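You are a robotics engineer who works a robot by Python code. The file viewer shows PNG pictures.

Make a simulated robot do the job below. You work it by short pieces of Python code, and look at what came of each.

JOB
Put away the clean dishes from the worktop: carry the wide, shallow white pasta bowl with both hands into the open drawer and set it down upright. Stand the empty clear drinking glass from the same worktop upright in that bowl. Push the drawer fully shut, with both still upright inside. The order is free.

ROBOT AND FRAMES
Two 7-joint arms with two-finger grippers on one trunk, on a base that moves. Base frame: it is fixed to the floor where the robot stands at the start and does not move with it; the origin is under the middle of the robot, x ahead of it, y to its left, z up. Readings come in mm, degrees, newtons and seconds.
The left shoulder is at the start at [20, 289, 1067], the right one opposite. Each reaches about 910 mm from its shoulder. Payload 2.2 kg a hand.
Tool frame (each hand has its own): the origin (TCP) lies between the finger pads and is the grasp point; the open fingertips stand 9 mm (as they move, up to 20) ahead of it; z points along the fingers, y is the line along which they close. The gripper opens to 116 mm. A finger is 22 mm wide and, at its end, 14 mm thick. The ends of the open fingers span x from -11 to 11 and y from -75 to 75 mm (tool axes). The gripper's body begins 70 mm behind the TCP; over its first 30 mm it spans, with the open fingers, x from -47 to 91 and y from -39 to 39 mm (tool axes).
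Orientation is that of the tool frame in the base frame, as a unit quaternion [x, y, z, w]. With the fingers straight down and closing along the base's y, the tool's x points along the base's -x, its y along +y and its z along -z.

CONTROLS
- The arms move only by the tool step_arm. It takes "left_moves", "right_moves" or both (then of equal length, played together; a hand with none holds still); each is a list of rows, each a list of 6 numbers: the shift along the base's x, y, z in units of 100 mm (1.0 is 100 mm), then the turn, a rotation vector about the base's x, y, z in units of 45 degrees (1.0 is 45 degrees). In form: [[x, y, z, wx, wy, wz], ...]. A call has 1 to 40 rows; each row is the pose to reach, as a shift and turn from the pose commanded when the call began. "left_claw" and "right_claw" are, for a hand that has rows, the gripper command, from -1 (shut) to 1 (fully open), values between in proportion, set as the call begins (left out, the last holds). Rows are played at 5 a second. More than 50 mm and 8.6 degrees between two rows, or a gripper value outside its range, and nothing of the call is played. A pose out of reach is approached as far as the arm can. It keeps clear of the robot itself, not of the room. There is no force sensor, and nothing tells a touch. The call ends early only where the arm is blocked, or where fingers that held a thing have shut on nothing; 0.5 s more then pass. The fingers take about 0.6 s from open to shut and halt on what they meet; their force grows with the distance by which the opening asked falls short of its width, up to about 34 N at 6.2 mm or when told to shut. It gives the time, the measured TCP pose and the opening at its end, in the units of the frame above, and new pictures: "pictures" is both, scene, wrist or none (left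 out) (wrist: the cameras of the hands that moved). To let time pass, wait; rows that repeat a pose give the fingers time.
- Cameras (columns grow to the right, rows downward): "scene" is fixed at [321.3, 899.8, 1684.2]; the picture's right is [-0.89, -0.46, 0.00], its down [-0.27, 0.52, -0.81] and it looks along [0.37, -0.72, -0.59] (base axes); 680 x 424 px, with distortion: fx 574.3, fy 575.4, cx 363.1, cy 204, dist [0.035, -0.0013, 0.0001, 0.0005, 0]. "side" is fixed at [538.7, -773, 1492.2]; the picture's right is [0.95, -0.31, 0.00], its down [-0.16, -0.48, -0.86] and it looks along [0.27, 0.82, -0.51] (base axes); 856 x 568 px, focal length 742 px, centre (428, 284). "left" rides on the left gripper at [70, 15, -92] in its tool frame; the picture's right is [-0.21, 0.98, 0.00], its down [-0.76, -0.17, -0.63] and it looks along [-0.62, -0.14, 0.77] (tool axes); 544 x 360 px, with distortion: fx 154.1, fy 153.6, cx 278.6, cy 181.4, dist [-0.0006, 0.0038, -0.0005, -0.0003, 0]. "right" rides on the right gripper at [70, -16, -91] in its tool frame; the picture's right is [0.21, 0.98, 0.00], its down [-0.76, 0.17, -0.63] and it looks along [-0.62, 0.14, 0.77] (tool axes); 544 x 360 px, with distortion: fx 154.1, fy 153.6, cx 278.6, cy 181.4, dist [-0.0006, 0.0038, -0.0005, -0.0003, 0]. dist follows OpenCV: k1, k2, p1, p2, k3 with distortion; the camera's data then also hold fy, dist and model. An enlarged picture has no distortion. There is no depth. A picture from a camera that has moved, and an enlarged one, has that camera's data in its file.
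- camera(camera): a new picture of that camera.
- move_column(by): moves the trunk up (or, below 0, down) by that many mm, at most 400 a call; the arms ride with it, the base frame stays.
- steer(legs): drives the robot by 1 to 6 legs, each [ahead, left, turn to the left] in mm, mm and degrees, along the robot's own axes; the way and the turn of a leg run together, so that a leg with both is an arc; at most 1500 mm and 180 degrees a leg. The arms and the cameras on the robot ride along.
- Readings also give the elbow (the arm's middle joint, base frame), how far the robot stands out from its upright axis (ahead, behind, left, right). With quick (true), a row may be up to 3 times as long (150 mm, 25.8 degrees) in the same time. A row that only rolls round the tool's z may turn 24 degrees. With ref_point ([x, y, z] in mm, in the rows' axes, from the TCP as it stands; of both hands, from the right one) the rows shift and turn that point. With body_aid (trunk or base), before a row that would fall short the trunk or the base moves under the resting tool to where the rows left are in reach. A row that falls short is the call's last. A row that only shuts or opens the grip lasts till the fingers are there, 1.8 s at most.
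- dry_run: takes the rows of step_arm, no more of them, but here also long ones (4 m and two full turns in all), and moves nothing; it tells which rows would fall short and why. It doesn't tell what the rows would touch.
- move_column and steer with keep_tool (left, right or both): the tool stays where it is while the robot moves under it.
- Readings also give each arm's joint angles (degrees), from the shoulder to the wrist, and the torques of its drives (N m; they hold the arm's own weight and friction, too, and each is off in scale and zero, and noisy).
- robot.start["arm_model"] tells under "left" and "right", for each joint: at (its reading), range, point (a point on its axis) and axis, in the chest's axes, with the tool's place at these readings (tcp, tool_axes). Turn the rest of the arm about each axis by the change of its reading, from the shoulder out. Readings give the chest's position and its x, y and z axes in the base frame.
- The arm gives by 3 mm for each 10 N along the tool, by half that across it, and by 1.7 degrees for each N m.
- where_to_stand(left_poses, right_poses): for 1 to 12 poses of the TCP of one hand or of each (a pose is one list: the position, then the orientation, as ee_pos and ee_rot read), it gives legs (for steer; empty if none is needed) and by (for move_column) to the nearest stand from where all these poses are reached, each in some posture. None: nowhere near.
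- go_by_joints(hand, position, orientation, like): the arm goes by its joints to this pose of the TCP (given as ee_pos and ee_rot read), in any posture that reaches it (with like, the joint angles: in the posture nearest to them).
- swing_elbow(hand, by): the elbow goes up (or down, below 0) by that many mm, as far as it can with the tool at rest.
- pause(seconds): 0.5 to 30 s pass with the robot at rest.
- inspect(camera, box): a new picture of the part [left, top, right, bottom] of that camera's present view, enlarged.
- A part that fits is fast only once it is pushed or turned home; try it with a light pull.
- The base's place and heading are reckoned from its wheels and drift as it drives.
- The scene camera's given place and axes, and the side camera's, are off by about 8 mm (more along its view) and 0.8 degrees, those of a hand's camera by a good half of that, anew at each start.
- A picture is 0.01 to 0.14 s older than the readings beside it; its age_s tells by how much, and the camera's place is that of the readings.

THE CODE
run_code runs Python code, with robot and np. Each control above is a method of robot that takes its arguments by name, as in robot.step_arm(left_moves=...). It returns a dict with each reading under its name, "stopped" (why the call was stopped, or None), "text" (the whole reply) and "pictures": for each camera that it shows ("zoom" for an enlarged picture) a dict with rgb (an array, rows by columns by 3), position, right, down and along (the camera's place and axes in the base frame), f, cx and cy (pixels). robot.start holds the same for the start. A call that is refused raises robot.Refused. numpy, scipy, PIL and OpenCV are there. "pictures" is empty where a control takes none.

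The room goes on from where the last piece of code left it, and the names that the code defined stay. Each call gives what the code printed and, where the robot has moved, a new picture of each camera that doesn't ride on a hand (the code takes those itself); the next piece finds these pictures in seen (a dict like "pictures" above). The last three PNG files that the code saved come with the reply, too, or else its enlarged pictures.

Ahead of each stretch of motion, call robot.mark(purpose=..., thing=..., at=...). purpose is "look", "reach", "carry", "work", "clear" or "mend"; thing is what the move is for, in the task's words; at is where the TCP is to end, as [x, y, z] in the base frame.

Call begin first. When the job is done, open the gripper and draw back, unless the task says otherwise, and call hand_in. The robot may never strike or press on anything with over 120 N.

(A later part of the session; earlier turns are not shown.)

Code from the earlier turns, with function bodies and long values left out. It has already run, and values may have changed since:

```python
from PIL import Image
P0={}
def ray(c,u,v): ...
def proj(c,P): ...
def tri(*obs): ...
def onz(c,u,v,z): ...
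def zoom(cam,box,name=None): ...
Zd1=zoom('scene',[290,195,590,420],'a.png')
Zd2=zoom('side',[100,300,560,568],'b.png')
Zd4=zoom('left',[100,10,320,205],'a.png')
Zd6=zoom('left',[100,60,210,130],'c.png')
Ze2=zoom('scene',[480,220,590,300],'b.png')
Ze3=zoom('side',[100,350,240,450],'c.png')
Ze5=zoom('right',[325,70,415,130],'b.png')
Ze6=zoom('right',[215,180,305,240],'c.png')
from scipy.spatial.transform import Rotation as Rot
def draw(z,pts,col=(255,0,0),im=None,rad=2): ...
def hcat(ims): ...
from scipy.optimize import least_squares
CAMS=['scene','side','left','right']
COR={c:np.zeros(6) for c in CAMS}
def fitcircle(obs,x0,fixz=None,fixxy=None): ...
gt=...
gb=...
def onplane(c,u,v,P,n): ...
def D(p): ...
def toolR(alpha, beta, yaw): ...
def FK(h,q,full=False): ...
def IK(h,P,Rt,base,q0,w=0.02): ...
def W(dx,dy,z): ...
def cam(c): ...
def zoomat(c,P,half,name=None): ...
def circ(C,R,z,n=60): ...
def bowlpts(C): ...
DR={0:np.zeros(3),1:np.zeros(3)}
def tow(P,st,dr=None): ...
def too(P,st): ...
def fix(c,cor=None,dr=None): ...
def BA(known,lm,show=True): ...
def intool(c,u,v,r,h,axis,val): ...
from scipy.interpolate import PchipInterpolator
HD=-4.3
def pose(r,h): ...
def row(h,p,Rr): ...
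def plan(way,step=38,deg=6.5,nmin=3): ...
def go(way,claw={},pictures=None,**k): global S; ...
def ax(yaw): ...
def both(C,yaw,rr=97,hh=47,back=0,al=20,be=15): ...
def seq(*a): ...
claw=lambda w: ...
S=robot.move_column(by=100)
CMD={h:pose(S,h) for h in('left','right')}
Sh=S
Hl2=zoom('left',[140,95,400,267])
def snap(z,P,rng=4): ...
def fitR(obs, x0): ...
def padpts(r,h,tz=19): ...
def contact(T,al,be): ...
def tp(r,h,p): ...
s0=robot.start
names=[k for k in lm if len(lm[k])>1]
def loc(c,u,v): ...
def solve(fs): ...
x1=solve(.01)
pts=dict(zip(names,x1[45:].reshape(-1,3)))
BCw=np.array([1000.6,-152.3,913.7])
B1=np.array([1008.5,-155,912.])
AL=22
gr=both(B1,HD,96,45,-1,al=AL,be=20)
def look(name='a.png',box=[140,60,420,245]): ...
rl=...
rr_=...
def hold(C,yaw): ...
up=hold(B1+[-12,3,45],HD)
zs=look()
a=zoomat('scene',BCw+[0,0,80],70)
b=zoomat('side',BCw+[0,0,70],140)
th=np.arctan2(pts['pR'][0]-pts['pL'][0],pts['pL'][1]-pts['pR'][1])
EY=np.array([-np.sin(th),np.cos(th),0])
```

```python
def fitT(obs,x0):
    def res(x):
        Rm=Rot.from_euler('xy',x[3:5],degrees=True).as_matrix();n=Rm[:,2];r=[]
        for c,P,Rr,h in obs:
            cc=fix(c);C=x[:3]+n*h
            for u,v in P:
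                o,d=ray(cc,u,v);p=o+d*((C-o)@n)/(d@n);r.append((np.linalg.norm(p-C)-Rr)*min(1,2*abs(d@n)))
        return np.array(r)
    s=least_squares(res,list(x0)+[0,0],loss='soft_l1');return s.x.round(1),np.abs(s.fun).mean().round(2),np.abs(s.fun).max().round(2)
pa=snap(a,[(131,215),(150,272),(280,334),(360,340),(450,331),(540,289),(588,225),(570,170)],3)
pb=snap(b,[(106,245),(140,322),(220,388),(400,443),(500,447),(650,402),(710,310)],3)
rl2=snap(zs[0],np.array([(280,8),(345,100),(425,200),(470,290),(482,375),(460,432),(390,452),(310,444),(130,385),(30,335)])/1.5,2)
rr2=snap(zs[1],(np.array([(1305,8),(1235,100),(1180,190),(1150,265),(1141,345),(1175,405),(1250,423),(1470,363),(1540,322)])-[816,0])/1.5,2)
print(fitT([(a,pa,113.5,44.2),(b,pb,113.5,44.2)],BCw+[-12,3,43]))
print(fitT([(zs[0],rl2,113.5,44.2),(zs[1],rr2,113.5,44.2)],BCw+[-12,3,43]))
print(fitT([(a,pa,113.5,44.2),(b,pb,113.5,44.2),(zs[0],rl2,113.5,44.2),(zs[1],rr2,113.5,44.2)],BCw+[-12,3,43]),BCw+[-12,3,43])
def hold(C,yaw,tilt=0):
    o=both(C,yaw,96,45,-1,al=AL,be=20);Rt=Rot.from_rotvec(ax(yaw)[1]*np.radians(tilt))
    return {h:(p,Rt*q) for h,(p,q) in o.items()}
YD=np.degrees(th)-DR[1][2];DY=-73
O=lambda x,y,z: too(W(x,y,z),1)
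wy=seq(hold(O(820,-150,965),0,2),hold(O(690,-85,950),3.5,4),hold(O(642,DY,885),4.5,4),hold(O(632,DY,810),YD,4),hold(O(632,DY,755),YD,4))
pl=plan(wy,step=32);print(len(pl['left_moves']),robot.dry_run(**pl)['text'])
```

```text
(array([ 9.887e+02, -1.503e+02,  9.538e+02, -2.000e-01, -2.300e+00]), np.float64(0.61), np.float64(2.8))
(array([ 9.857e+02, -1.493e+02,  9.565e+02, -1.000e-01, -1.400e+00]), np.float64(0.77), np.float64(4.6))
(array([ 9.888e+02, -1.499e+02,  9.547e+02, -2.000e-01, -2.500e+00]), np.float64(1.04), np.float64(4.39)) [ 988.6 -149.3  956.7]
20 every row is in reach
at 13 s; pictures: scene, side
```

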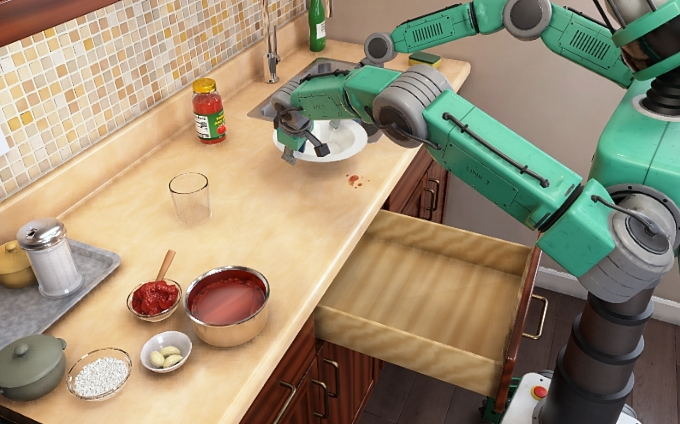

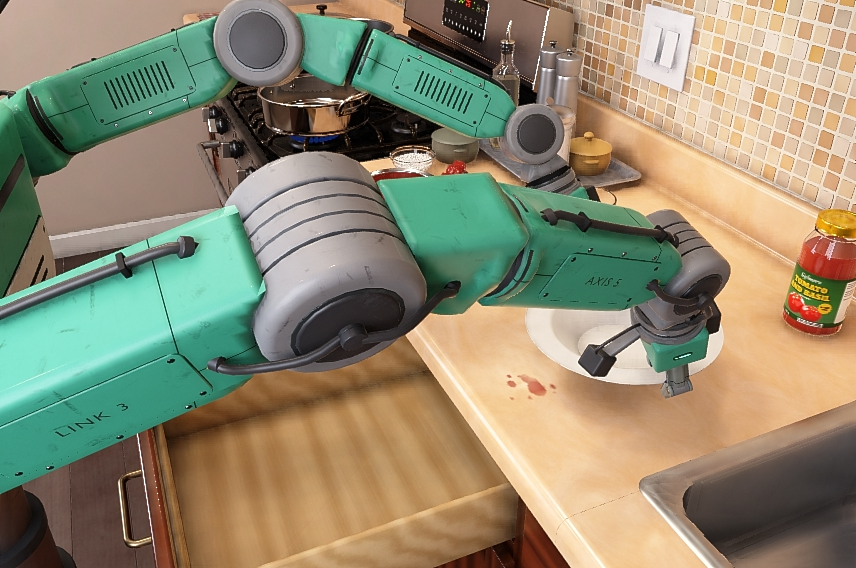

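```python
def carry(states,step=30,dry=False,nmin=3):
    global S
    X=np.array(states,float);s=np.concatenate([[0],np.cumsum(np.linalg.norm(np.diff(X[:,:3],axis=0),axis=1))])
    n=max(nmin,int(np.ceil(s[-1]/step))+3);v=np.minimum(1,np.minimum(np.arange(1,n+1),np.arange(n,0,-1))/4.);t=np.minimum(np.cumsum(v)/v.sum()*s[-1],s[-1])
    Y=PchipInterpolator(s,X)(t);Ps=[hold(y[:3],y[3],y[4]) for y in Y]
    a={h+'_moves':[[float(x) for x in row(h,*p[h])] for p in Ps] for h in('left','right')}
    tx=robot.dry_run(**a)['text'];print(n,tx)
    if dry or 'every row' not in tx: return
    S=robot.step_arm(**a)
    for h in('left','right'):
        CMD[h]=Ps[-1][h];p,q=pose(S,h);print(h,'err',(p-CMD[h][0]).round(1),np.degrees((q*CMD[h][1].inv()).as_rotvec()).round(1))
    print(S['stopped'],S['text'])
st=[[*(B1+[-12,3,45]),HD,0],[*O(820,-150,965),0,1.5],[*O(690,-85,950),3.5,3],[*O(642,DY,885),4.5,3],[*O(632,DY,810),YD,3],[*O(632,DY,752),YD,3]]
robot.mark(purpose='carry',thing='white pasta bowl',at=[float(x) for x in hold(O(632,DY,721),YD,3)['left'][0]])
carry(st)
zs=look(box=[0,0,544,360])
Cw=W(632,DY,750)
a=zoomat('scene',Cw+[0,0,40],125);b=zoomat('side',Cw+[0,0,40],220)
Image.fromarray(draw(fix(a),bowlpts(Cw),(0,0,255),rad=1)).save('b.png');Image.fromarray(draw(fix(b),bowlpts(Cw),(0,0,255),rad=1)).save('c.png')
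```

```text
21 every row is in reach
left err [-1.   1.5  0.6] [-0.5 -0.2 -0.6]
right err [-1.9  2.3 -1.4] [0.8 0.1 0.4]
None clock: 17.6
left_ee_pos: [633.9, 80.4, 797.6]
left_ee_rot: [-0.079, 0.967, -0.185, 0.154]
left_gripper_width: 26.2
left_joint angles: [116.6, 17.1, 13.1, 134.7, -4.5, 35.3, 5.2]
left_joint torques: [18.09, -0.28, 1.83, 1.02, 0.19, 0.61, 0.0]
left_elbow: [622.3, 263.2, 1297.9]
right_ee_pos: [650.9, -109.9, 795.6]
right_ee_rot: [-0.01, 0.97, 0.201, 0.135]
right_gripper_width: 26.5
right_joint angles: [118.5, -17.9, 24.9, 113.3, -7.4, 19.0, 26.6]
right_joint torques: [18.8, 5.61, 0.69, -2.74, 0.33, 0.42, 0.02]
right_elbow: [571.6, -287.2, 1304.4]
left joints allow a turn about the tool's z of: [110.0, -250.0]
right joints allow a turn about the tool's z of: [310.0, -10.0]
trunk travel left (down, up): [-310.0, 180.0]
robot x, y, heading: [252.2, -97.0, -4.3]
stands out: [431.0, 305.0, 459.0, 359.0]
chest position: [254.6, -96.7, 1165.2]
chest axes: [[0.9973, -0.0739, -0.0046], [0.0739, 0.9973, -0.0019], [0.0048, 0.0015, 1.0]]
at 18 s; pictures: scene, side, a.png, b.png, c.png
```

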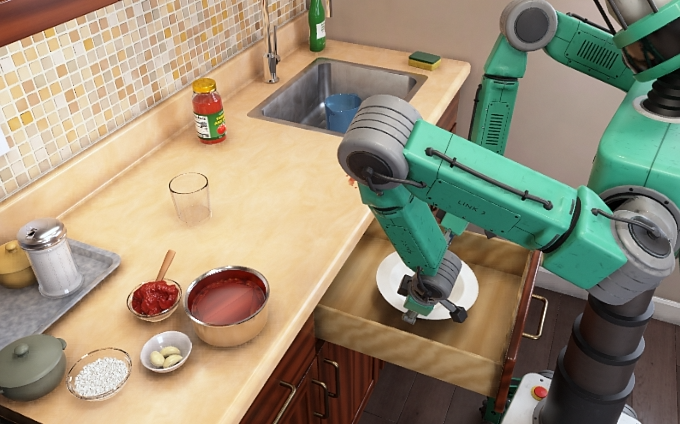

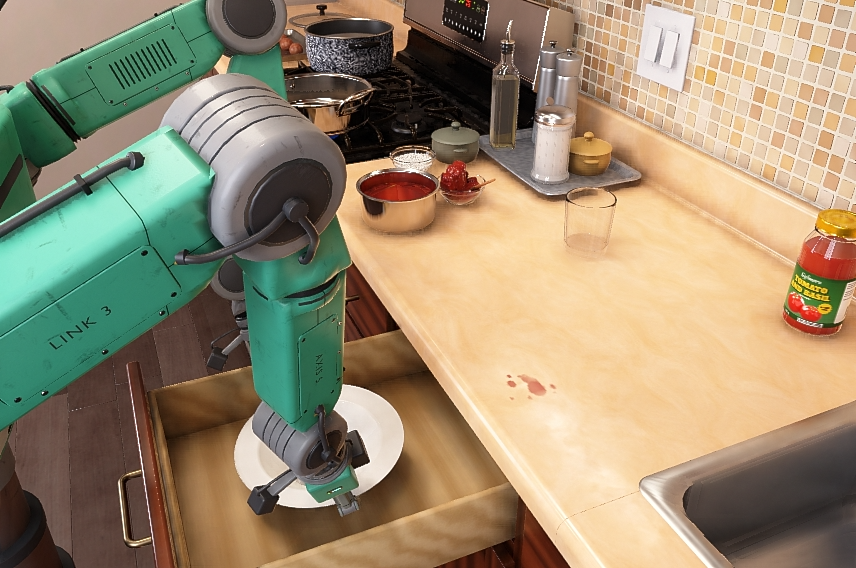

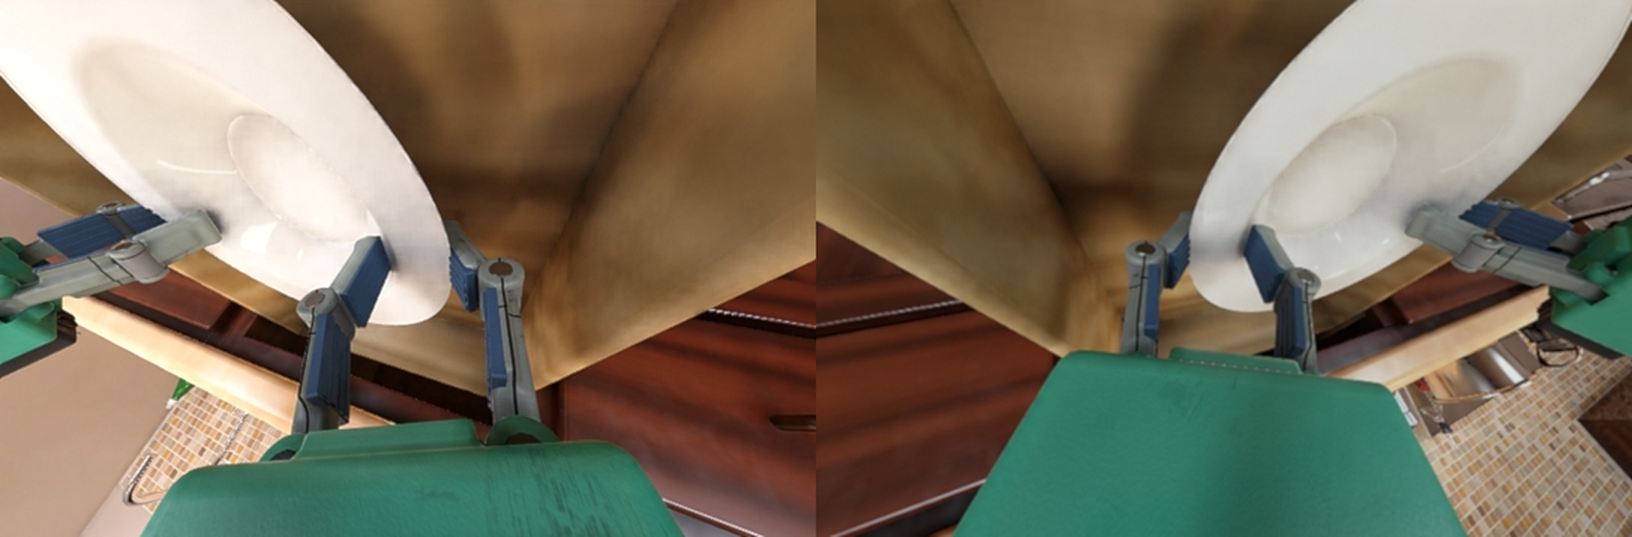

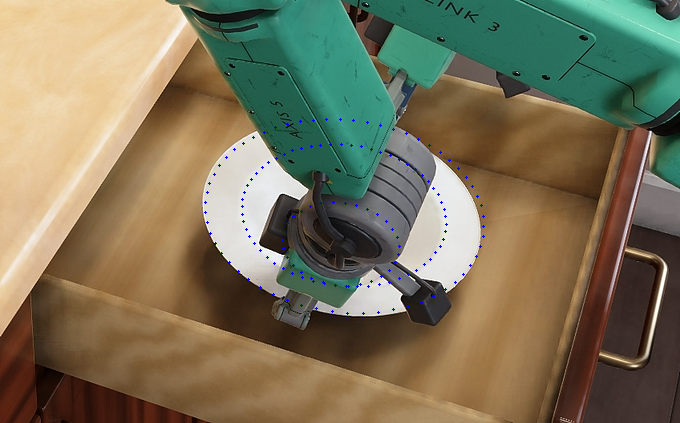

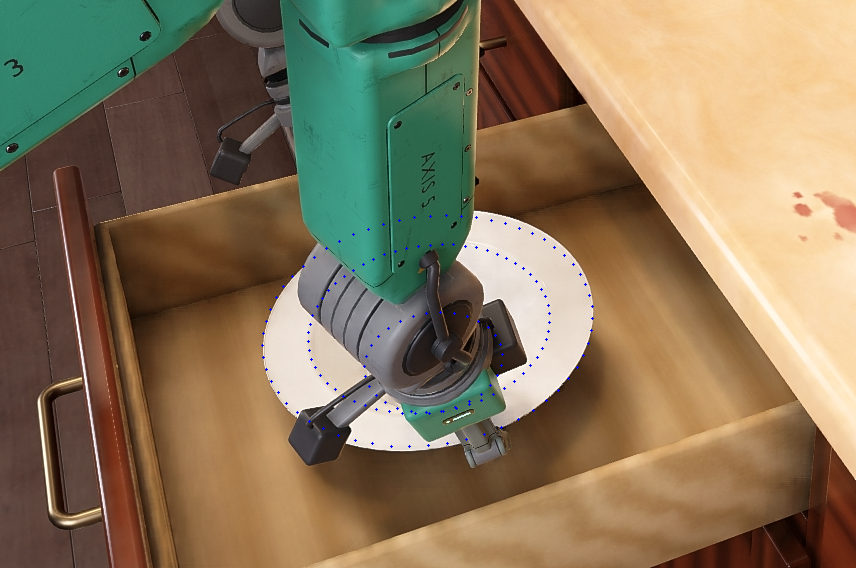

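```python
def line2(obs):
    A=[];b_=[]
    for c,u,v in obs:
        o,d=ray(fix(c),u,v);o=np.array([o@EY,o[2]]);d=np.array([d@EY,d[2]]);n=np.array([-d[1],d[0]])/np.linalg.norm(d);A.append(n);b_.append(n@o)
    x=np.linalg.lstsq(np.array(A),np.array(b_),rcond=None)[0];return x.round(1),(np.array(A)@x-b_).round(1)
print(zs[0]['rgb'].shape)
k=537/zs[0]['rgb'].shape[0]
Lp=lambda u,v:(zs[0],u/1.5,v/k);Rp=lambda u,v:(zs[1],(u-816)/1.5,v/k)
print('left',line2([Lp(672,10),Lp(610,138),Lp(580,195),(Ze3,410,511),(Ze3,850,392),(Ze5,246,218),(Ze5,190,350)]))
print('right',line2([Rp(965,50),Rp(1030,155),Rp(1062,205),(Ze2,272,299),(Ze2,5,228),(Zd6,298,167),(Zd6,428,355)]))
print('left top',line2([Lp(800,265),Lp(560,380),(Ze3,850,99),(Ze3,320,229)]),'right top',line2([Rp(820,222),Rp(1050,352),(Ze2,5,62),(Ze2,330,147)]))
rl3=snap(zs[0],np.array([(285,8),(360,108),(420,195),(450,275),(430,316),(385,325),(270,290),(130,197),(10,88)])/[1.5,k],3)
rr3=snap(zs[1],(np.array([(1350,8),(1280,72),(1220,145),(1190,240),(1205,295),(1245,312),(1380,273),(1520,180),(1620,38)])-[816,0])/[1.5,k],3)
print(fitT([(zs[0],rl3,113.5,44.2),(zs[1],rr3,113.5,44.2)],Cw),Cw)
```

```text
(358, 544, 3)
left (array([ 98.5, 720.4]), array([ 1.3,  0.8,  1.5,  0.8,  1.3, -2.2, -3.2]))
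right (array([-248.7,  721.5]), array([ 1.5, -0.4, -2.5, -0.9, -0.9,  1. ,  2.2]))
left top (array([ 64.2, 841.4]), array([ 0. , -0. ,  0.3, -0.3])) right top (array([-240.3,  822.6]), array([-0.3,  0.3,  0.9, -0.9]))
(array([636.7, -11.7, 748.2,   1.7,  -2.5]), np.float64(1.53), np.float64(12.39)) [636.03442881 -14.60155365 750.        ]
at 18 s; pictures: none, as the robot has not moved
```

```python
robot.mark(purpose='carry',thing='white pasta bowl',at=[float(x) for x in hold(O(632,DY,719.5),YD,3)['left'][0]])
carry([[*O(632,DY,752),YD,3],[*O(632,DY,719.5),YD,3]],nmin=6)
zs=look(box=[0,0,544,360])
Cw=W(632,DY,721)
a=zoomat('scene',Cw+[0,0,40],125);b=zoomat('side',Cw+[0,0,40],220)
Image.fromarray(draw(fix(a),bowlpts(Cw),(0,0,255),rad=1)).save('b.png');Image.fromarray(draw(fix(b),bowlpts(Cw),(0,0,255),rad=1)).save('c.png')
```

```text
6 every row is in reach
left err [-2.3  2.5  2. ] [-1.  -0.1  0.1]
right err [-1.1  3.4  3.1] [ 0.9 -0.1  0.1]
None clock: 19.3
left_ee_pos: [632.6, 81.4, 766.5]
left_ee_rot: [-0.085, 0.966, -0.188, 0.154]
left_gripper_width: 26.5
left_joint angles: [110.3, 17.9, 13.7, 131.1, -6.8, 37.3, 5.2]
left_joint torques: [15.98, -2.03, 2.12, 2.03, 0.09, -0.19, -0.26]
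left_elbow: [634.7, 265.6, 1259.3]
right_ee_pos: [651.7, -108.8, 767.6]
right_ee_rot: [-0.007, 0.97, 0.201, 0.137]
right_gripper_width: 26.1
right_joint angles: [112.4, -16.5, 24.6, 110.0, -2.3, 20.3, 18.4]
right_joint torques: [15.29, 2.73, 0.85, -0.84, 0.24, -0.37, -0.09]
right_elbow: [585.3, -298.4, 1274.4]
left joints allow a turn about the tool's z of: [100.0, -280.0]
right joints allow a turn about the tool's z of: [320.0, -20.0]
trunk travel left (down, up): [-310.0, 180.0]
robot x, y, heading: [252.2, -97.0, -4.3]
stands out: [436.0, 306.0, 465.0, 357.0]
chest position: [253.3, -98.0, 1167.1]
chest axes: [[0.9973, -0.0739, -0.0038], [0.0739, 0.9973, -0.0022], [0.0039, 0.0019, 1.0]]
at 19 s; pictures: scene, side, a.png, b.png, c.png
```

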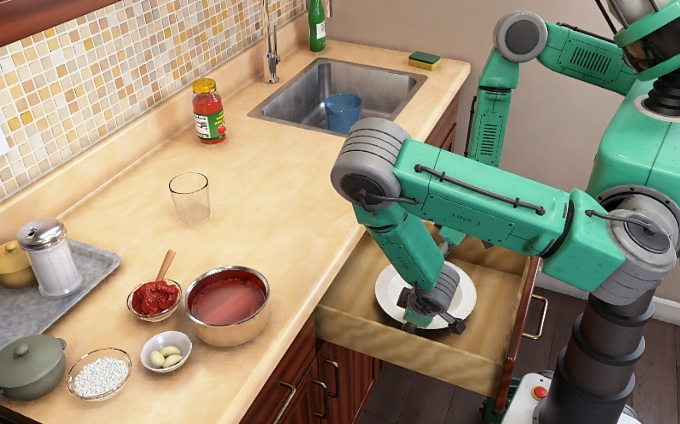

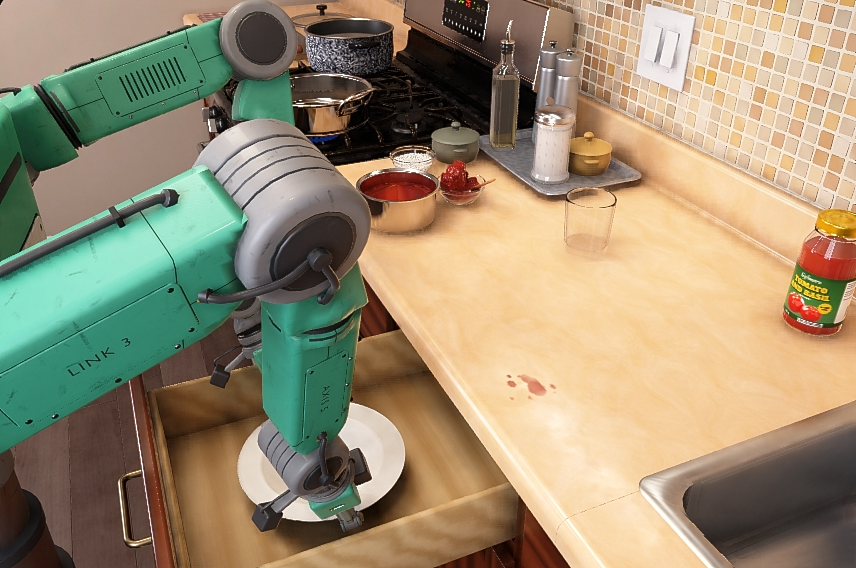

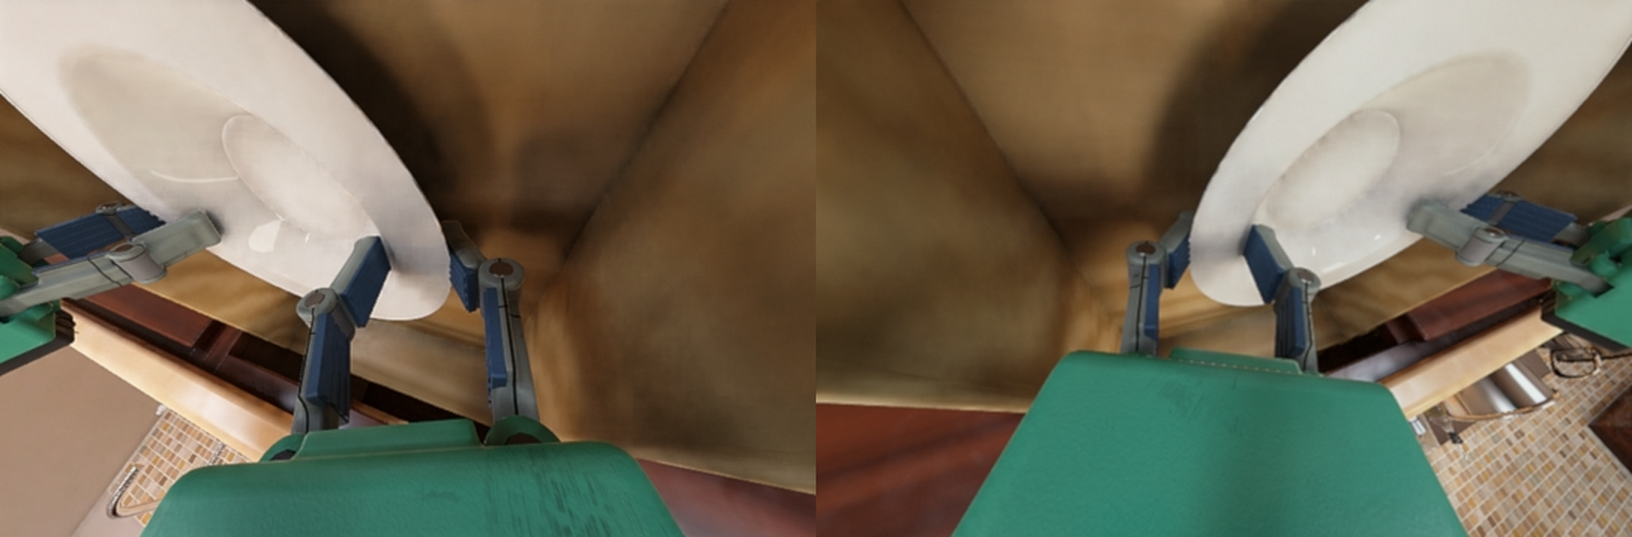

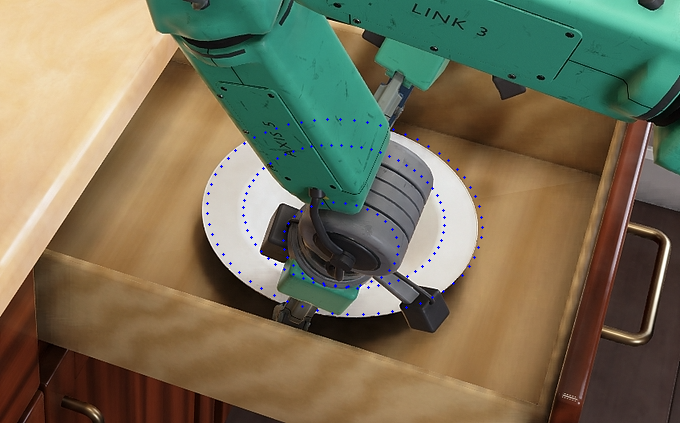

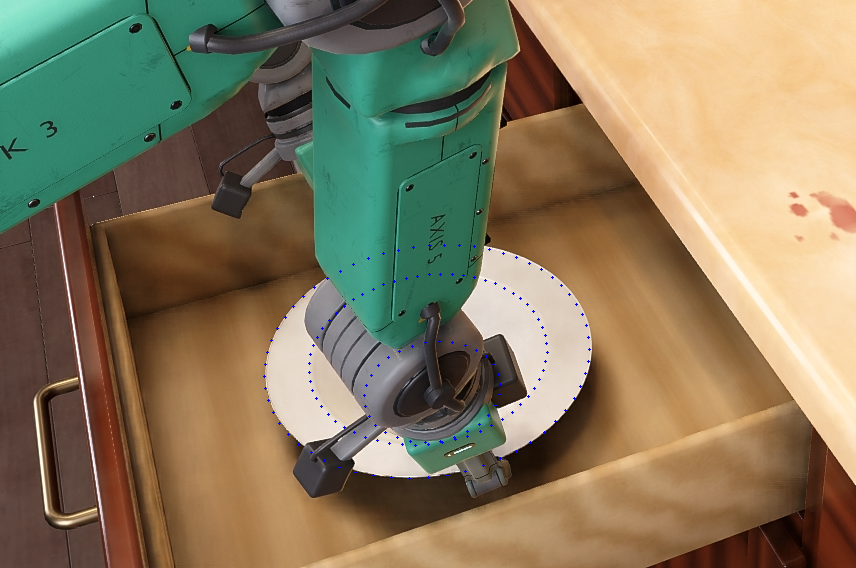

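```python
print('prox 59',[intool(Hl2,u,v,Sh,'left',0,10).tolist() for u,v in [(421,205),(414,335),(143,250),(152,355)]],[intool(Hl2,u,v,Sh,'left',0,10).tolist() for u,v in [(367,108),(402,183),(200,141),(155,228)]])
print('prox open',[intool(P0['left'],u/2,v/2,s0,'left',0,10).tolist() for u,v in [(778,402),(716,522),(348,463),(390,545)]])
print('glass',fitcircle(gt,[1120,162,1002,40]),fitcircle(gb,[1120,162,913,35]))
G1=too([1121.5,162.6,1003.4],1);print(G1)
RG=toolR(0,52,-2);tz=RG.apply([0,0,1])
GT=G1+[0,0,-22]-4*tz
pre=GT+[-75,3,50]
C0=O(632,DY,719.5);o1=both(C0,YD,108,90,10,al=AL,be=17);o2=both(C0,YD,125,190,0,al=14,be=24)
wy={'left':[o1['left'],o2['left'],(np.array([760,140,1025.]),toolR(4,40,0)),(pre,RG)],
    'right':[o1['right'],o2['right'],(O(615,-260,985),toolR(-8,20,2)),(O(600,-330,1020),toolR(0,20,-4))]}
pl=plan(wy,step=40);print(len(pl['left_moves']),robot.dry_run(**pl)['text'])
w2={'left':wy['left']+[(GT,RG),(GT+[-10,0,45],RG),(O(700,-50,1020),toolR(0,52,-15)),(O(632,DY,900),toolR(0,52,-20)),(O(632,DY,797),toolR(0,52,-20))],'right':wy['right']+[wy['right'][-1]]*5}
pl=plan(w2,step=60,deg=12);print(len(pl['left_moves']),robot.dry_run(**pl)['text'])
q=S['left_joint angles']
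for p,Rr in w2['left']:
    q,e=IK('left',p,Rr,list(S['chest position'])+[HD],q);print(p.round(0),q.round(0),round(e,1))
```

```text
prox 59 [[10.0, 32.1, -30.4], [10.0, 22.6, -57.1], [10.0, -32.7, -31.0], [10.0, -21.4, -55.9]] [[10.0, 29.5, 16.5], [10.0, 30.2, -22.5], [10.0, -29.0, 16.6], [10.0, -32.0, -24.1]]
prox open [[10.0, 47.9, -39.3], [10.0, 28.3, -60.1], [10.0, -46.7, -39.2], [10.0, -26.7, -58.7]]
glass (array([1121.4,  162.2, 1004. ,   39.5]), np.float64(0.7), np.float64(2.01)) (array([1122.7,  162.1,  913.7,   34.9]), np.float64(0.59), np.float64(2.1))
[1128.11532801  161.14168704 1003.4       ]
18 left hand would fall short: row 4, 5, 6, 7 (row 4: joint 4 at its end (1 is at the shoulder); short by 6.0 mm and 1.0 degrees; another posture of the arm reaches the last pose; with body_aid the robot looks for a place from which the rows are in reach)
26 left hand would fall short: row 3, 4, 5, 22, 23 (row 3: joint 4 at its end (1 is at the shoulder); short by 8.0 mm and 1.0 degrees; another posture of the arm reaches the last pose; with body_aid the robot looks for a place from which the rows are in reach)
[623.  90. 810.] [118.  18.  12. 137.  -6.  35.   5.] 0.0
[631. 108. 910.] [140.   8.   9. 144.   6.  28.   6.] 8.8
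[ 760.  140. 1025.] [155.  -0.   2. 133.   6.  18.   1.] 0.0
[1050.  164. 1034.] [125.   2.  -1.  74.   2.   1.  -2.] 0.0
[1125.  161.  984.] [106.   2.  -1.  44.   2. -10.  -2.] 0.0
[1115.  161. 1029.] [113.   2.  -2.  50.   2. -11.  -2.] 0.0
[ 708.   13. 1020.] [154. -13.  20. 141.  13.  42.  -0.] 0.0
[643. -17. 900.] [130. -23.  22. 143.  15.  68.   2.] 0.0
[643. -17. 797.] [108. -23.  14. 131.  13.  77.  -2.] 0.0
at 19 s; pictures: scene, side
```

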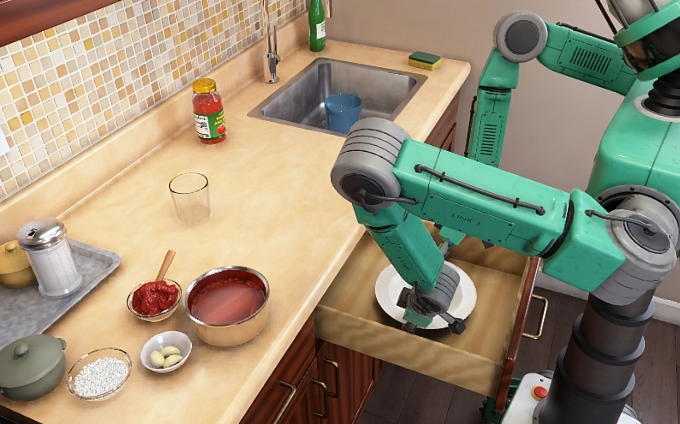

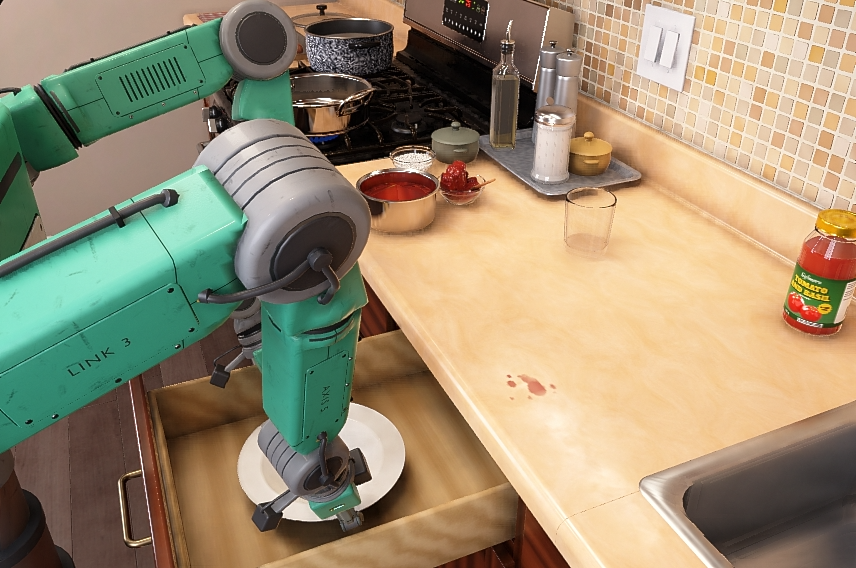

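```python
BE=48
RG=toolR(0,BE,-2);tz=RG.apply([0,0,1]);GT=G1+[0,0,-21]-4*tz;pre=GT+[-75,3,50]
o1=both(C0,YD,108,90,0,al=AL,be=17);o2=both(C0,YD,125,195,-45,al=14,be=19)
wy={'left':[o1['left'],o2['left'],(np.array([810,140,1020.]),toolR(4,32,0)),(pre,RG)],
    'right':[o1['right'],both(C0,YD,130,195,0,al=14,be=19)['right'],(O(620,-260,985),toolR(-8,20,2)),(O(610,-320,1020),toolR(0,20,-4))]}
pl=plan(wy,step=40);print(len(pl['left_moves']),robot.dry_run(**pl)['text'])
for yw in (5,-15,-45,-65):
    w2={'left':wy['left']+[(GT,RG),(GT+[-10,0,45],RG),(O(740,-45,1018),toolR(0,BE,yw*.8)),(O(655,DY,915),toolR(0,BE,yw)),(O(634,DY,797),toolR(0,BE,yw))],'right':wy['right']+[wy['right'][-1]]*5}
    pl=plan(w2,step=45,deg=10);print(yw,len(pl['left_moves']),robot.dry_run(**pl)['text'])
    q=S['left_joint angles']
    for p,Rr in w2['left'][4:]:
        q,e=IK('left',p,Rr,list(S['chest position'])+[HD],q);print('  ',p.round(0),q.round(0),round(e,1))
```

```text
17 every row is in reach
5 33 every row is in reach
   [1125.  161.  985.] [  92.   20.   70.   39.   82.   36. -147.] 0.1
   [1115.  161. 1030.] [  97.   23.   70.   45.   81.   40. -144.] 0.0
   [ 748.   21. 1018.] [104.  33.  74. 130.  47.  90. -71.] 0.0
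   [666. -15. 915.] [ 90.  20.  67. 134.  35. 103. -53.] 0.0
   [645. -17. 797.] [ 78.  15.  55. 126.  21. 101. -46.] 0.0
-15 33 every row is in reach
   [1125.  161.  985.] [  92.   20.   70.   39.   82.   36. -147.] 0.1
   [1115.  161. 1030.] [  97.   23.   70.   45.   81.   40. -144.] 0.0
   [ 748.   21. 1018.] [100.  42.  77. 134.  42.  78. -87.] 0.0
   [666. -15. 915.] [ 86.  32.  69. 140.  23.  89. -74.] 0.0
   [645. -17. 797.] [ 73.  28.  58. 130.   5.  87. -69.] 0.0
-45 33 every row is in reach
   [1125.  161.  985.] [  92.   20.   70.   39.   82.   36. -147.] 0.1
   [1115.  161. 1030.] [  97.   23.   70.   45.   81.   40. -144.] 0.0
   [ 748.   21. 1018.] [  99.   52.   78.  132.   48.   54. -116.] 0.0
   [666. -15. 915.] [  82.   49.   73.  139.   24.   55. -109.] 0.0
   [645. -17. 797.] [  65.   46.   70.  131.    3.   52. -104.] 0.0
-65 33 every row is in reach
   [1125.  161.  985.] [  92.   20.   70.   39.   82.   36. -147.] 0.1
   [1115.  161. 1030.] [  97.   23.   70.   45.   81.   40. -144.] 0.0
   [ 748.   21. 1018.] [ 103.   56.   73.  128.   64.   38. -141.] 0.0
   [666. -15. 915.] [  87.   54.   71.  133.   44.   33. -140.] 0.0
   [645. -17. 797.] [  65.   51.   74.  126.   22.   30. -136.] 0.0
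at 19 s; pictures: scene, side
```

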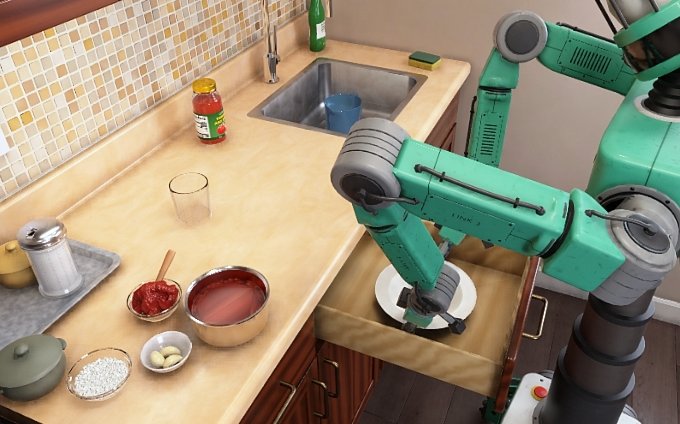

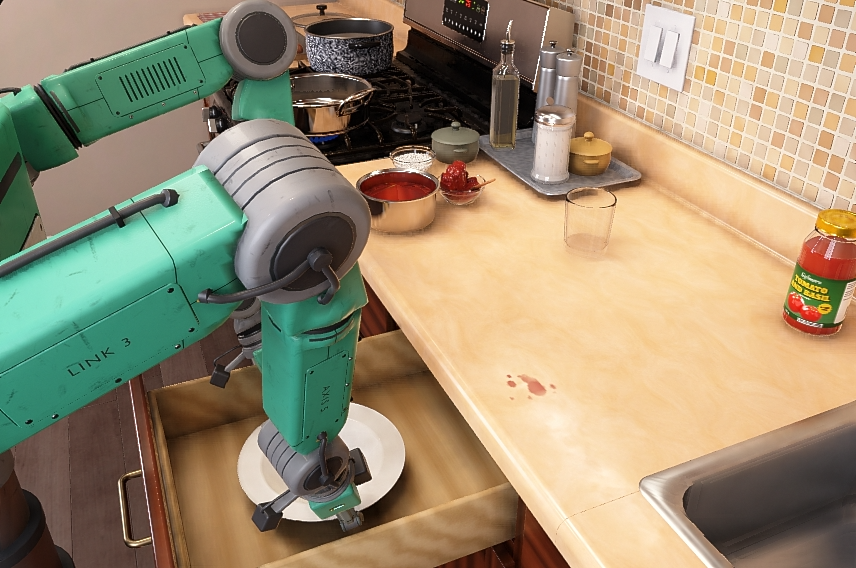

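```python
def grip(**w):
    global S
    a={}
    for h,v in w.items(): a[h+'_moves']=[[0]*6];a[h+'_claw']=float(np.clip(claw(v),-1,1))
    S=robot.step_arm(**a);print(S['stopped'],S['clock'],[(h,S[h+'_gripper_width'],S[h+'_ee_pos']) for h in w])
robot.mark(purpose='clear',thing='white pasta bowl',at=[float(x) for x in wy['left'][1][0]])
grip(left=58,right=58)
assert S['left_gripper_width']>50 and S['right_gripper_width']>50
go({h:wy[h][:2] for h in wy},step=32)
assert S['stopped'] is None
robot.mark(purpose='reach',thing='clear drinking glass',at=[float(x) for x in GT])
go({h:wy[h][2:] for h in wy},claw={'left':1},step=40)
Hg=zoom('left',[150,70,430,255]);Hg['cam']='left';Hg['st']=1
Gw=np.array([1121.5,162.4,913.7])
def glasspts(C): return np.vstack([circ(C,39.5,C[2]+90,36),circ(C,34.9,C[2],36)])
Image.fromarray(draw(fix(Hg),glasspts(Gw),(0,0,255),rad=0)).resize((1088,716),Image.LANCZOS).save('a.png')
a=zoomat('scene',Cw+[0,0,40],80);b=zoomat('side',Cw+[0,0,40],140)
Image.fromarray(draw(fix(a),bowlpts(Cw),(0,0,255),rad=1)).save('b.png');Image.fromarray(draw(fix(b),bowlpts(Cw),(0,0,255),rad=1)).save('c.png')
```

```text
None 21.0 [('left', 56.0, [634.0, 80.0, 765.7]), ('right', 55.8, [652.2, -111.2, 764.8])]
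left err [0.5 2.  0.6] [-0.1 -0.1 -0.3]
right err [0.1 0.9 0. ] [-0.2 -0.   0. ]
None clock: 24.0
left_ee_pos: [676.5, 113.9, 915.1]
left_ee_rot: [-0.063, 0.977, -0.114, 0.17]
left_gripper_width: 56.0
left_joint angles: [142.3, 9.6, 7.1, 136.9, 3.9, 15.4, 5.3]
left_joint torques: [16.61, -1.66, 2.07, -2.46, -0.03, 0.43, 0.02]
left_elbow: [540.3, 225.1, 1431.7]
right_ee_pos: [655.1, -145.3, 914.5]
right_ee_rot: [-0.026, 0.979, 0.126, 0.158]
right_gripper_width: 55.8
right_joint angles: [134.9, -6.6, 35.0, 122.1, 60.6, 14.6, -43.6]
right_joint torques: [16.57, 5.7, 4.12, -3.99, -0.09, 0.1, 0.0]
right_elbow: [524.4, -348.4, 1402.7]
left joints allow a turn about the tool's z of: [130.0, -250.0]
right joints allow a turn about the tool's z of: [290.0, -100.0]
trunk travel left (down, up): [-310.0, 180.0]
robot x, y, heading: [252.1, -97.0, -4.3]
stands out: [434.0, 305.0, 407.0, 351.0]
chest position: [253.0, -98.7, 1165.5]
chest axes: [[0.9973, -0.0739, -0.0036], [0.0739, 0.9973, -0.0014], [0.0036, 0.0011, 1.0]]
left err [ 1.7 -1.5 -0.5] [ 0.1  0.2 -0.1]
right err [-0.5 -0.4 -0.7] [ 0.2 -0.1 -0.3]
None clock: 27.7
left_ee_pos: [1051.8, 162.7, 1034.6]
left_ee_rot: [0.017, 0.914, -0.007, 0.405]
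left_gripper_width: 114.0
left_joint angles: [125.7, 2.1, -1.2, 72.3, -0.1, -5.2, -0.4]
left_joint torques: [26.27, -1.41, 0.45, -8.54, 0.01, 1.05, 0.03]
left_elbow: [602.1, 178.5, 1351.4]
right_ee_pos: [643.5, -265.1, 1019.3]
right_ee_rot: [0.037, 0.984, -0.005, 0.174]
right_gripper_width: 55.8
right_joint angles: [147.6, 13.4, 40.0, 131.0, 99.5, 38.8, -83.7]
right_joint torques: [13.75, 0.9, 5.05, -5.91, -0.21, -0.02, -0.01]
right_elbow: [455.0, -466.7, 1454.9]
left joints allow a turn about the tool's z of: [230.0, -230.0]
right joints allow a turn about the tool's z of: [310.0, -90.0]
trunk travel left (down, up): [-310.0, 180.0]
robot x, y, heading: [252.2, -97.0, -4.3]
stands out: [798.0, 305.0, 396.0, 431.0]
chest position: [254.3, -99.5, 1166.2]
chest axes: [[0.9973, -0.0739, -0.0044], [0.0739, 0.9973, -0.0004], [0.0045, 0.0001, 1.0]]
at 28 s; pictures: scene, side, a.png, b.png, c.png
```

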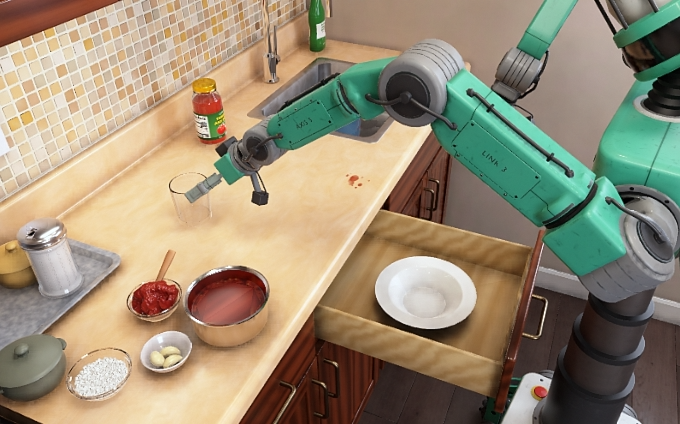

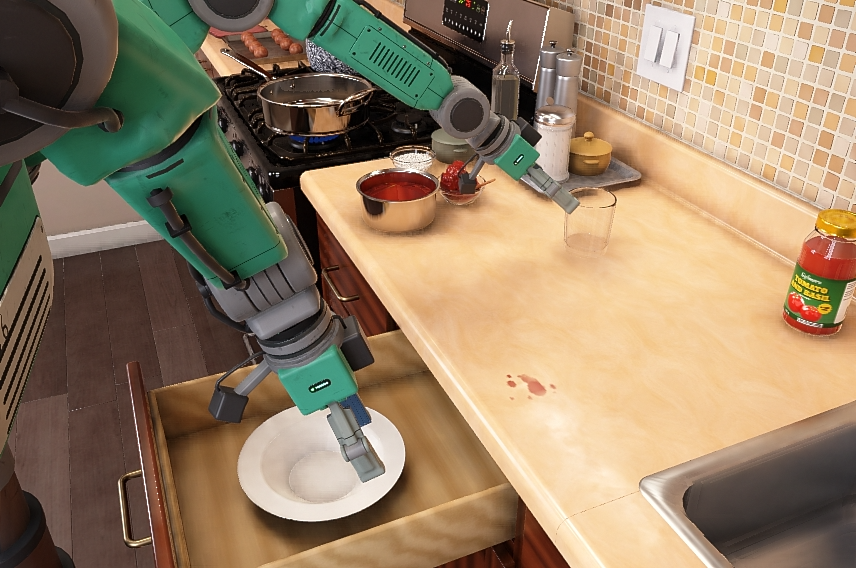

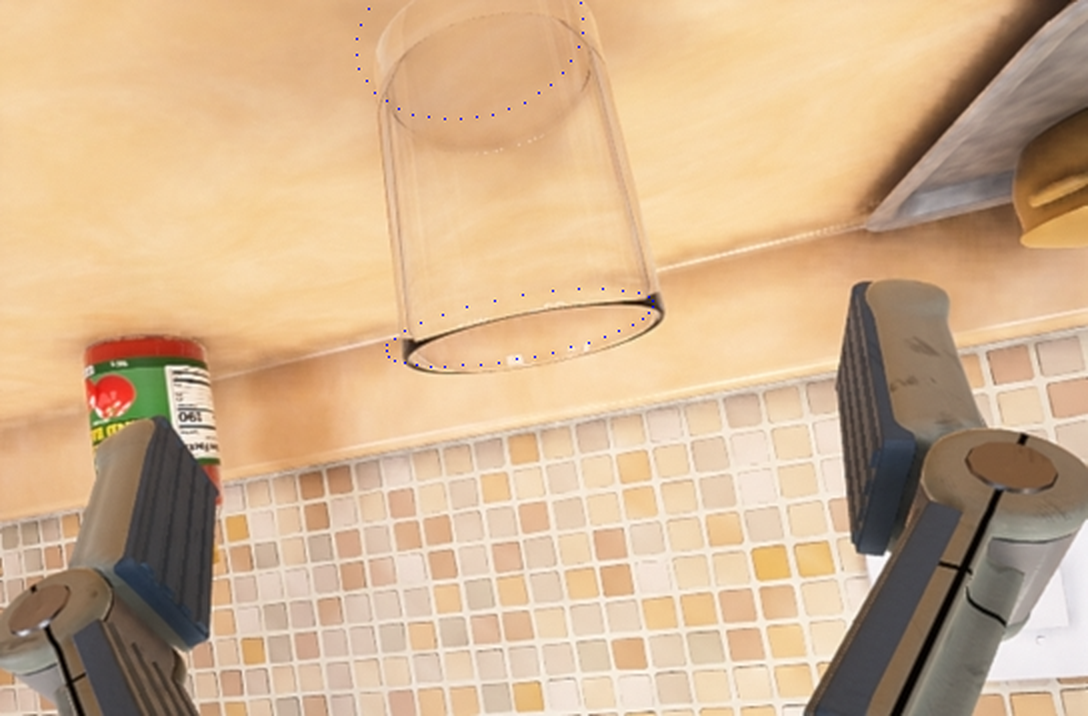

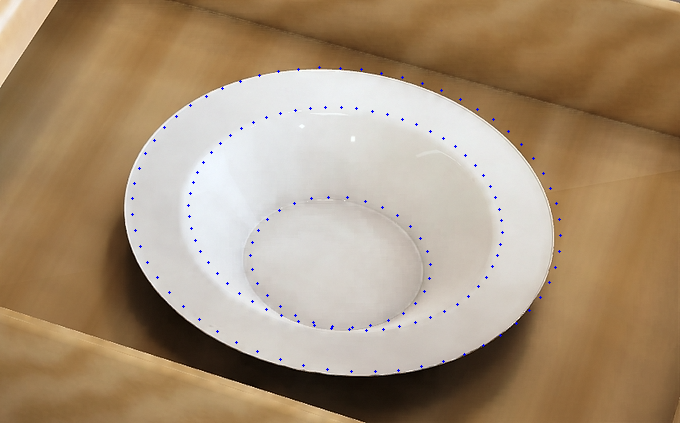

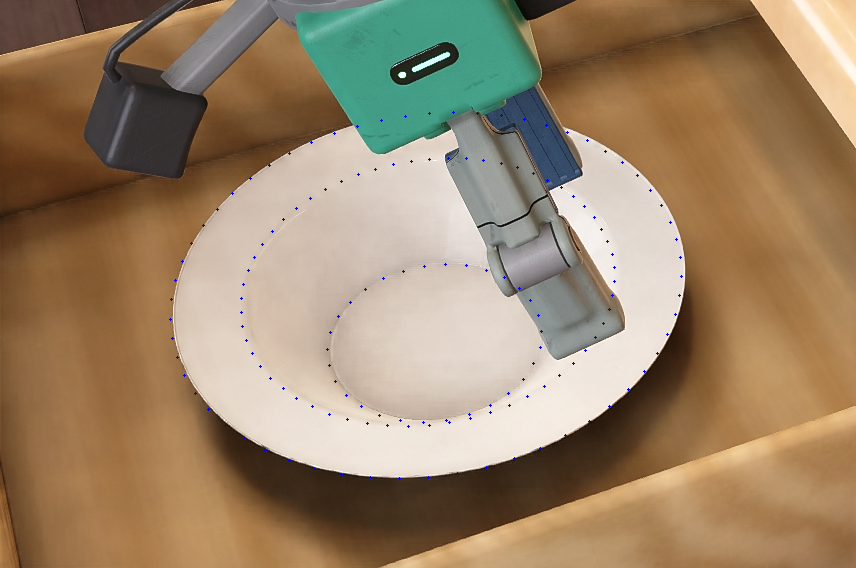

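```python
gtop=[(u/2-.25,v/2-.25) for u,v in [(403,355),(450,373),(530,368),(610,347),(664,311),(620,299),(540,305),(460,324)]]
f=fitR([(Hg,gtop,39.5,90),(Hg,[(187.5,30),(300,12)],34.9,0)],Gw);print(f)
f=fitR([(Hg,gtop,39.5,90)]+[(c,P,39.5,90) for c,P in gt],Gw);print(f)
pa=snap(a,[(124,208),(160,128),(240,80),(330,69),(440,92),(520,155),(554,240),(510,331),(370,376),(240,350),(160,291)],3)
pb=snap(b,[(173,315),(215,212),(320,139),(620,162),(685,270),(640,380),(540,448),(400,477),(260,447),(195,385)],3)
Cb=fitT([(a,pa,113.5,44.2),(b,pb,113.5,44.2)],Cw);print(Cb,D(Cb[0][:3]))
```

```text
(array([1121. ,  166.6,  917.2]), np.float64(1.15), np.float64(4.74))
(array([1118.8,  163.7,  917.1]), np.float64(2.71), np.float64(8.07))
(array([ 6.384e+02, -1.220e+01,  7.201e+02,  1.000e-01, -3.000e-01]), np.float64(0.61), np.float64(1.95)) [634.6 -70.8 720.1]
at 28 s; pictures: none, as the robot has not moved
```

```python
Cb=Cb[0][:3]
GT2=GT+[-1.5,4.5,1.5]
robot.mark(purpose='reach',thing='clear drinking glass',at=[float(x) for x in GT2])
go({'left':[(GT2,RG)]},step=25)
assert S['stopped'] is None
grip(left=66)
Sg=S
Hg2=cam('left');Hg2['st']=1
Image.fromarray(draw(fix(Hg2),glasspts(Gw),(0,0,255),rad=0)).resize((1088,720),Image.LANCZOS).save('a.png')
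a=zoomat('scene',Gw+[-20,0,60],57);b=zoomat('side',Gw+[-20,0,60],90)
Image.fromarray(draw(fix(a),glasspts(Gw),(0,0,255),rad=1)).save('b.png');Image.fromarray(draw(fix(b),glasspts(Gw),(0,0,255),rad=1)).save('c.png')
```

```text
left err [ 0.4  0.4 -0.5] [ 0.   0.1 -0. ]
None clock: 29.7
left_ee_pos: [1124.0, 166.1, 986.1]
left_ee_rot: [0.016, 0.914, -0.007, 0.406]
left_gripper_width: 114.0
left_joint angles: [107.4, 3.1, 0.0, 42.7, -0.2, -16.5, -1.1]
left_joint torques: [29.28, -1.23, 0.57, -9.44, -0.02, 1.08, 0.01]
left_elbow: [648.4, 181.6, 1244.6]
right_ee_pos: [643.6, -264.9, 1019.2]
right_ee_rot: [0.037, 0.984, -0.005, 0.174]
right_gripper_width: 55.8
right_joint angles: [147.6, 13.4, 40.1, 131.1, 99.4, 38.8, -83.7]
right_joint torques: [13.53, 1.66, 5.03, -5.61, -0.26, -0.06, -0.04]
right_elbow: [455.0, -466.7, 1454.9]
left joints allow a turn about the tool's z of: [200.0, -200.0]
trunk travel left (down, up): [-310.0, 180.0]
robot x, y, heading: [252.2, -97.0, -4.3]
stands out: [869.0, 305.0, 405.0, 431.0]
chest position: [254.7, -99.4, 1166.2]
chest axes: [[0.9973, -0.0739, -0.0048], [0.0739, 0.9973, -0.0005], [0.0049, 0.0002, 1.0]]
None 30.7 [('left', 78.0, [1123.6, 166.4, 986.6])]
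at 31 s; pictures: scene, side, a.png, b.png, c.png
```

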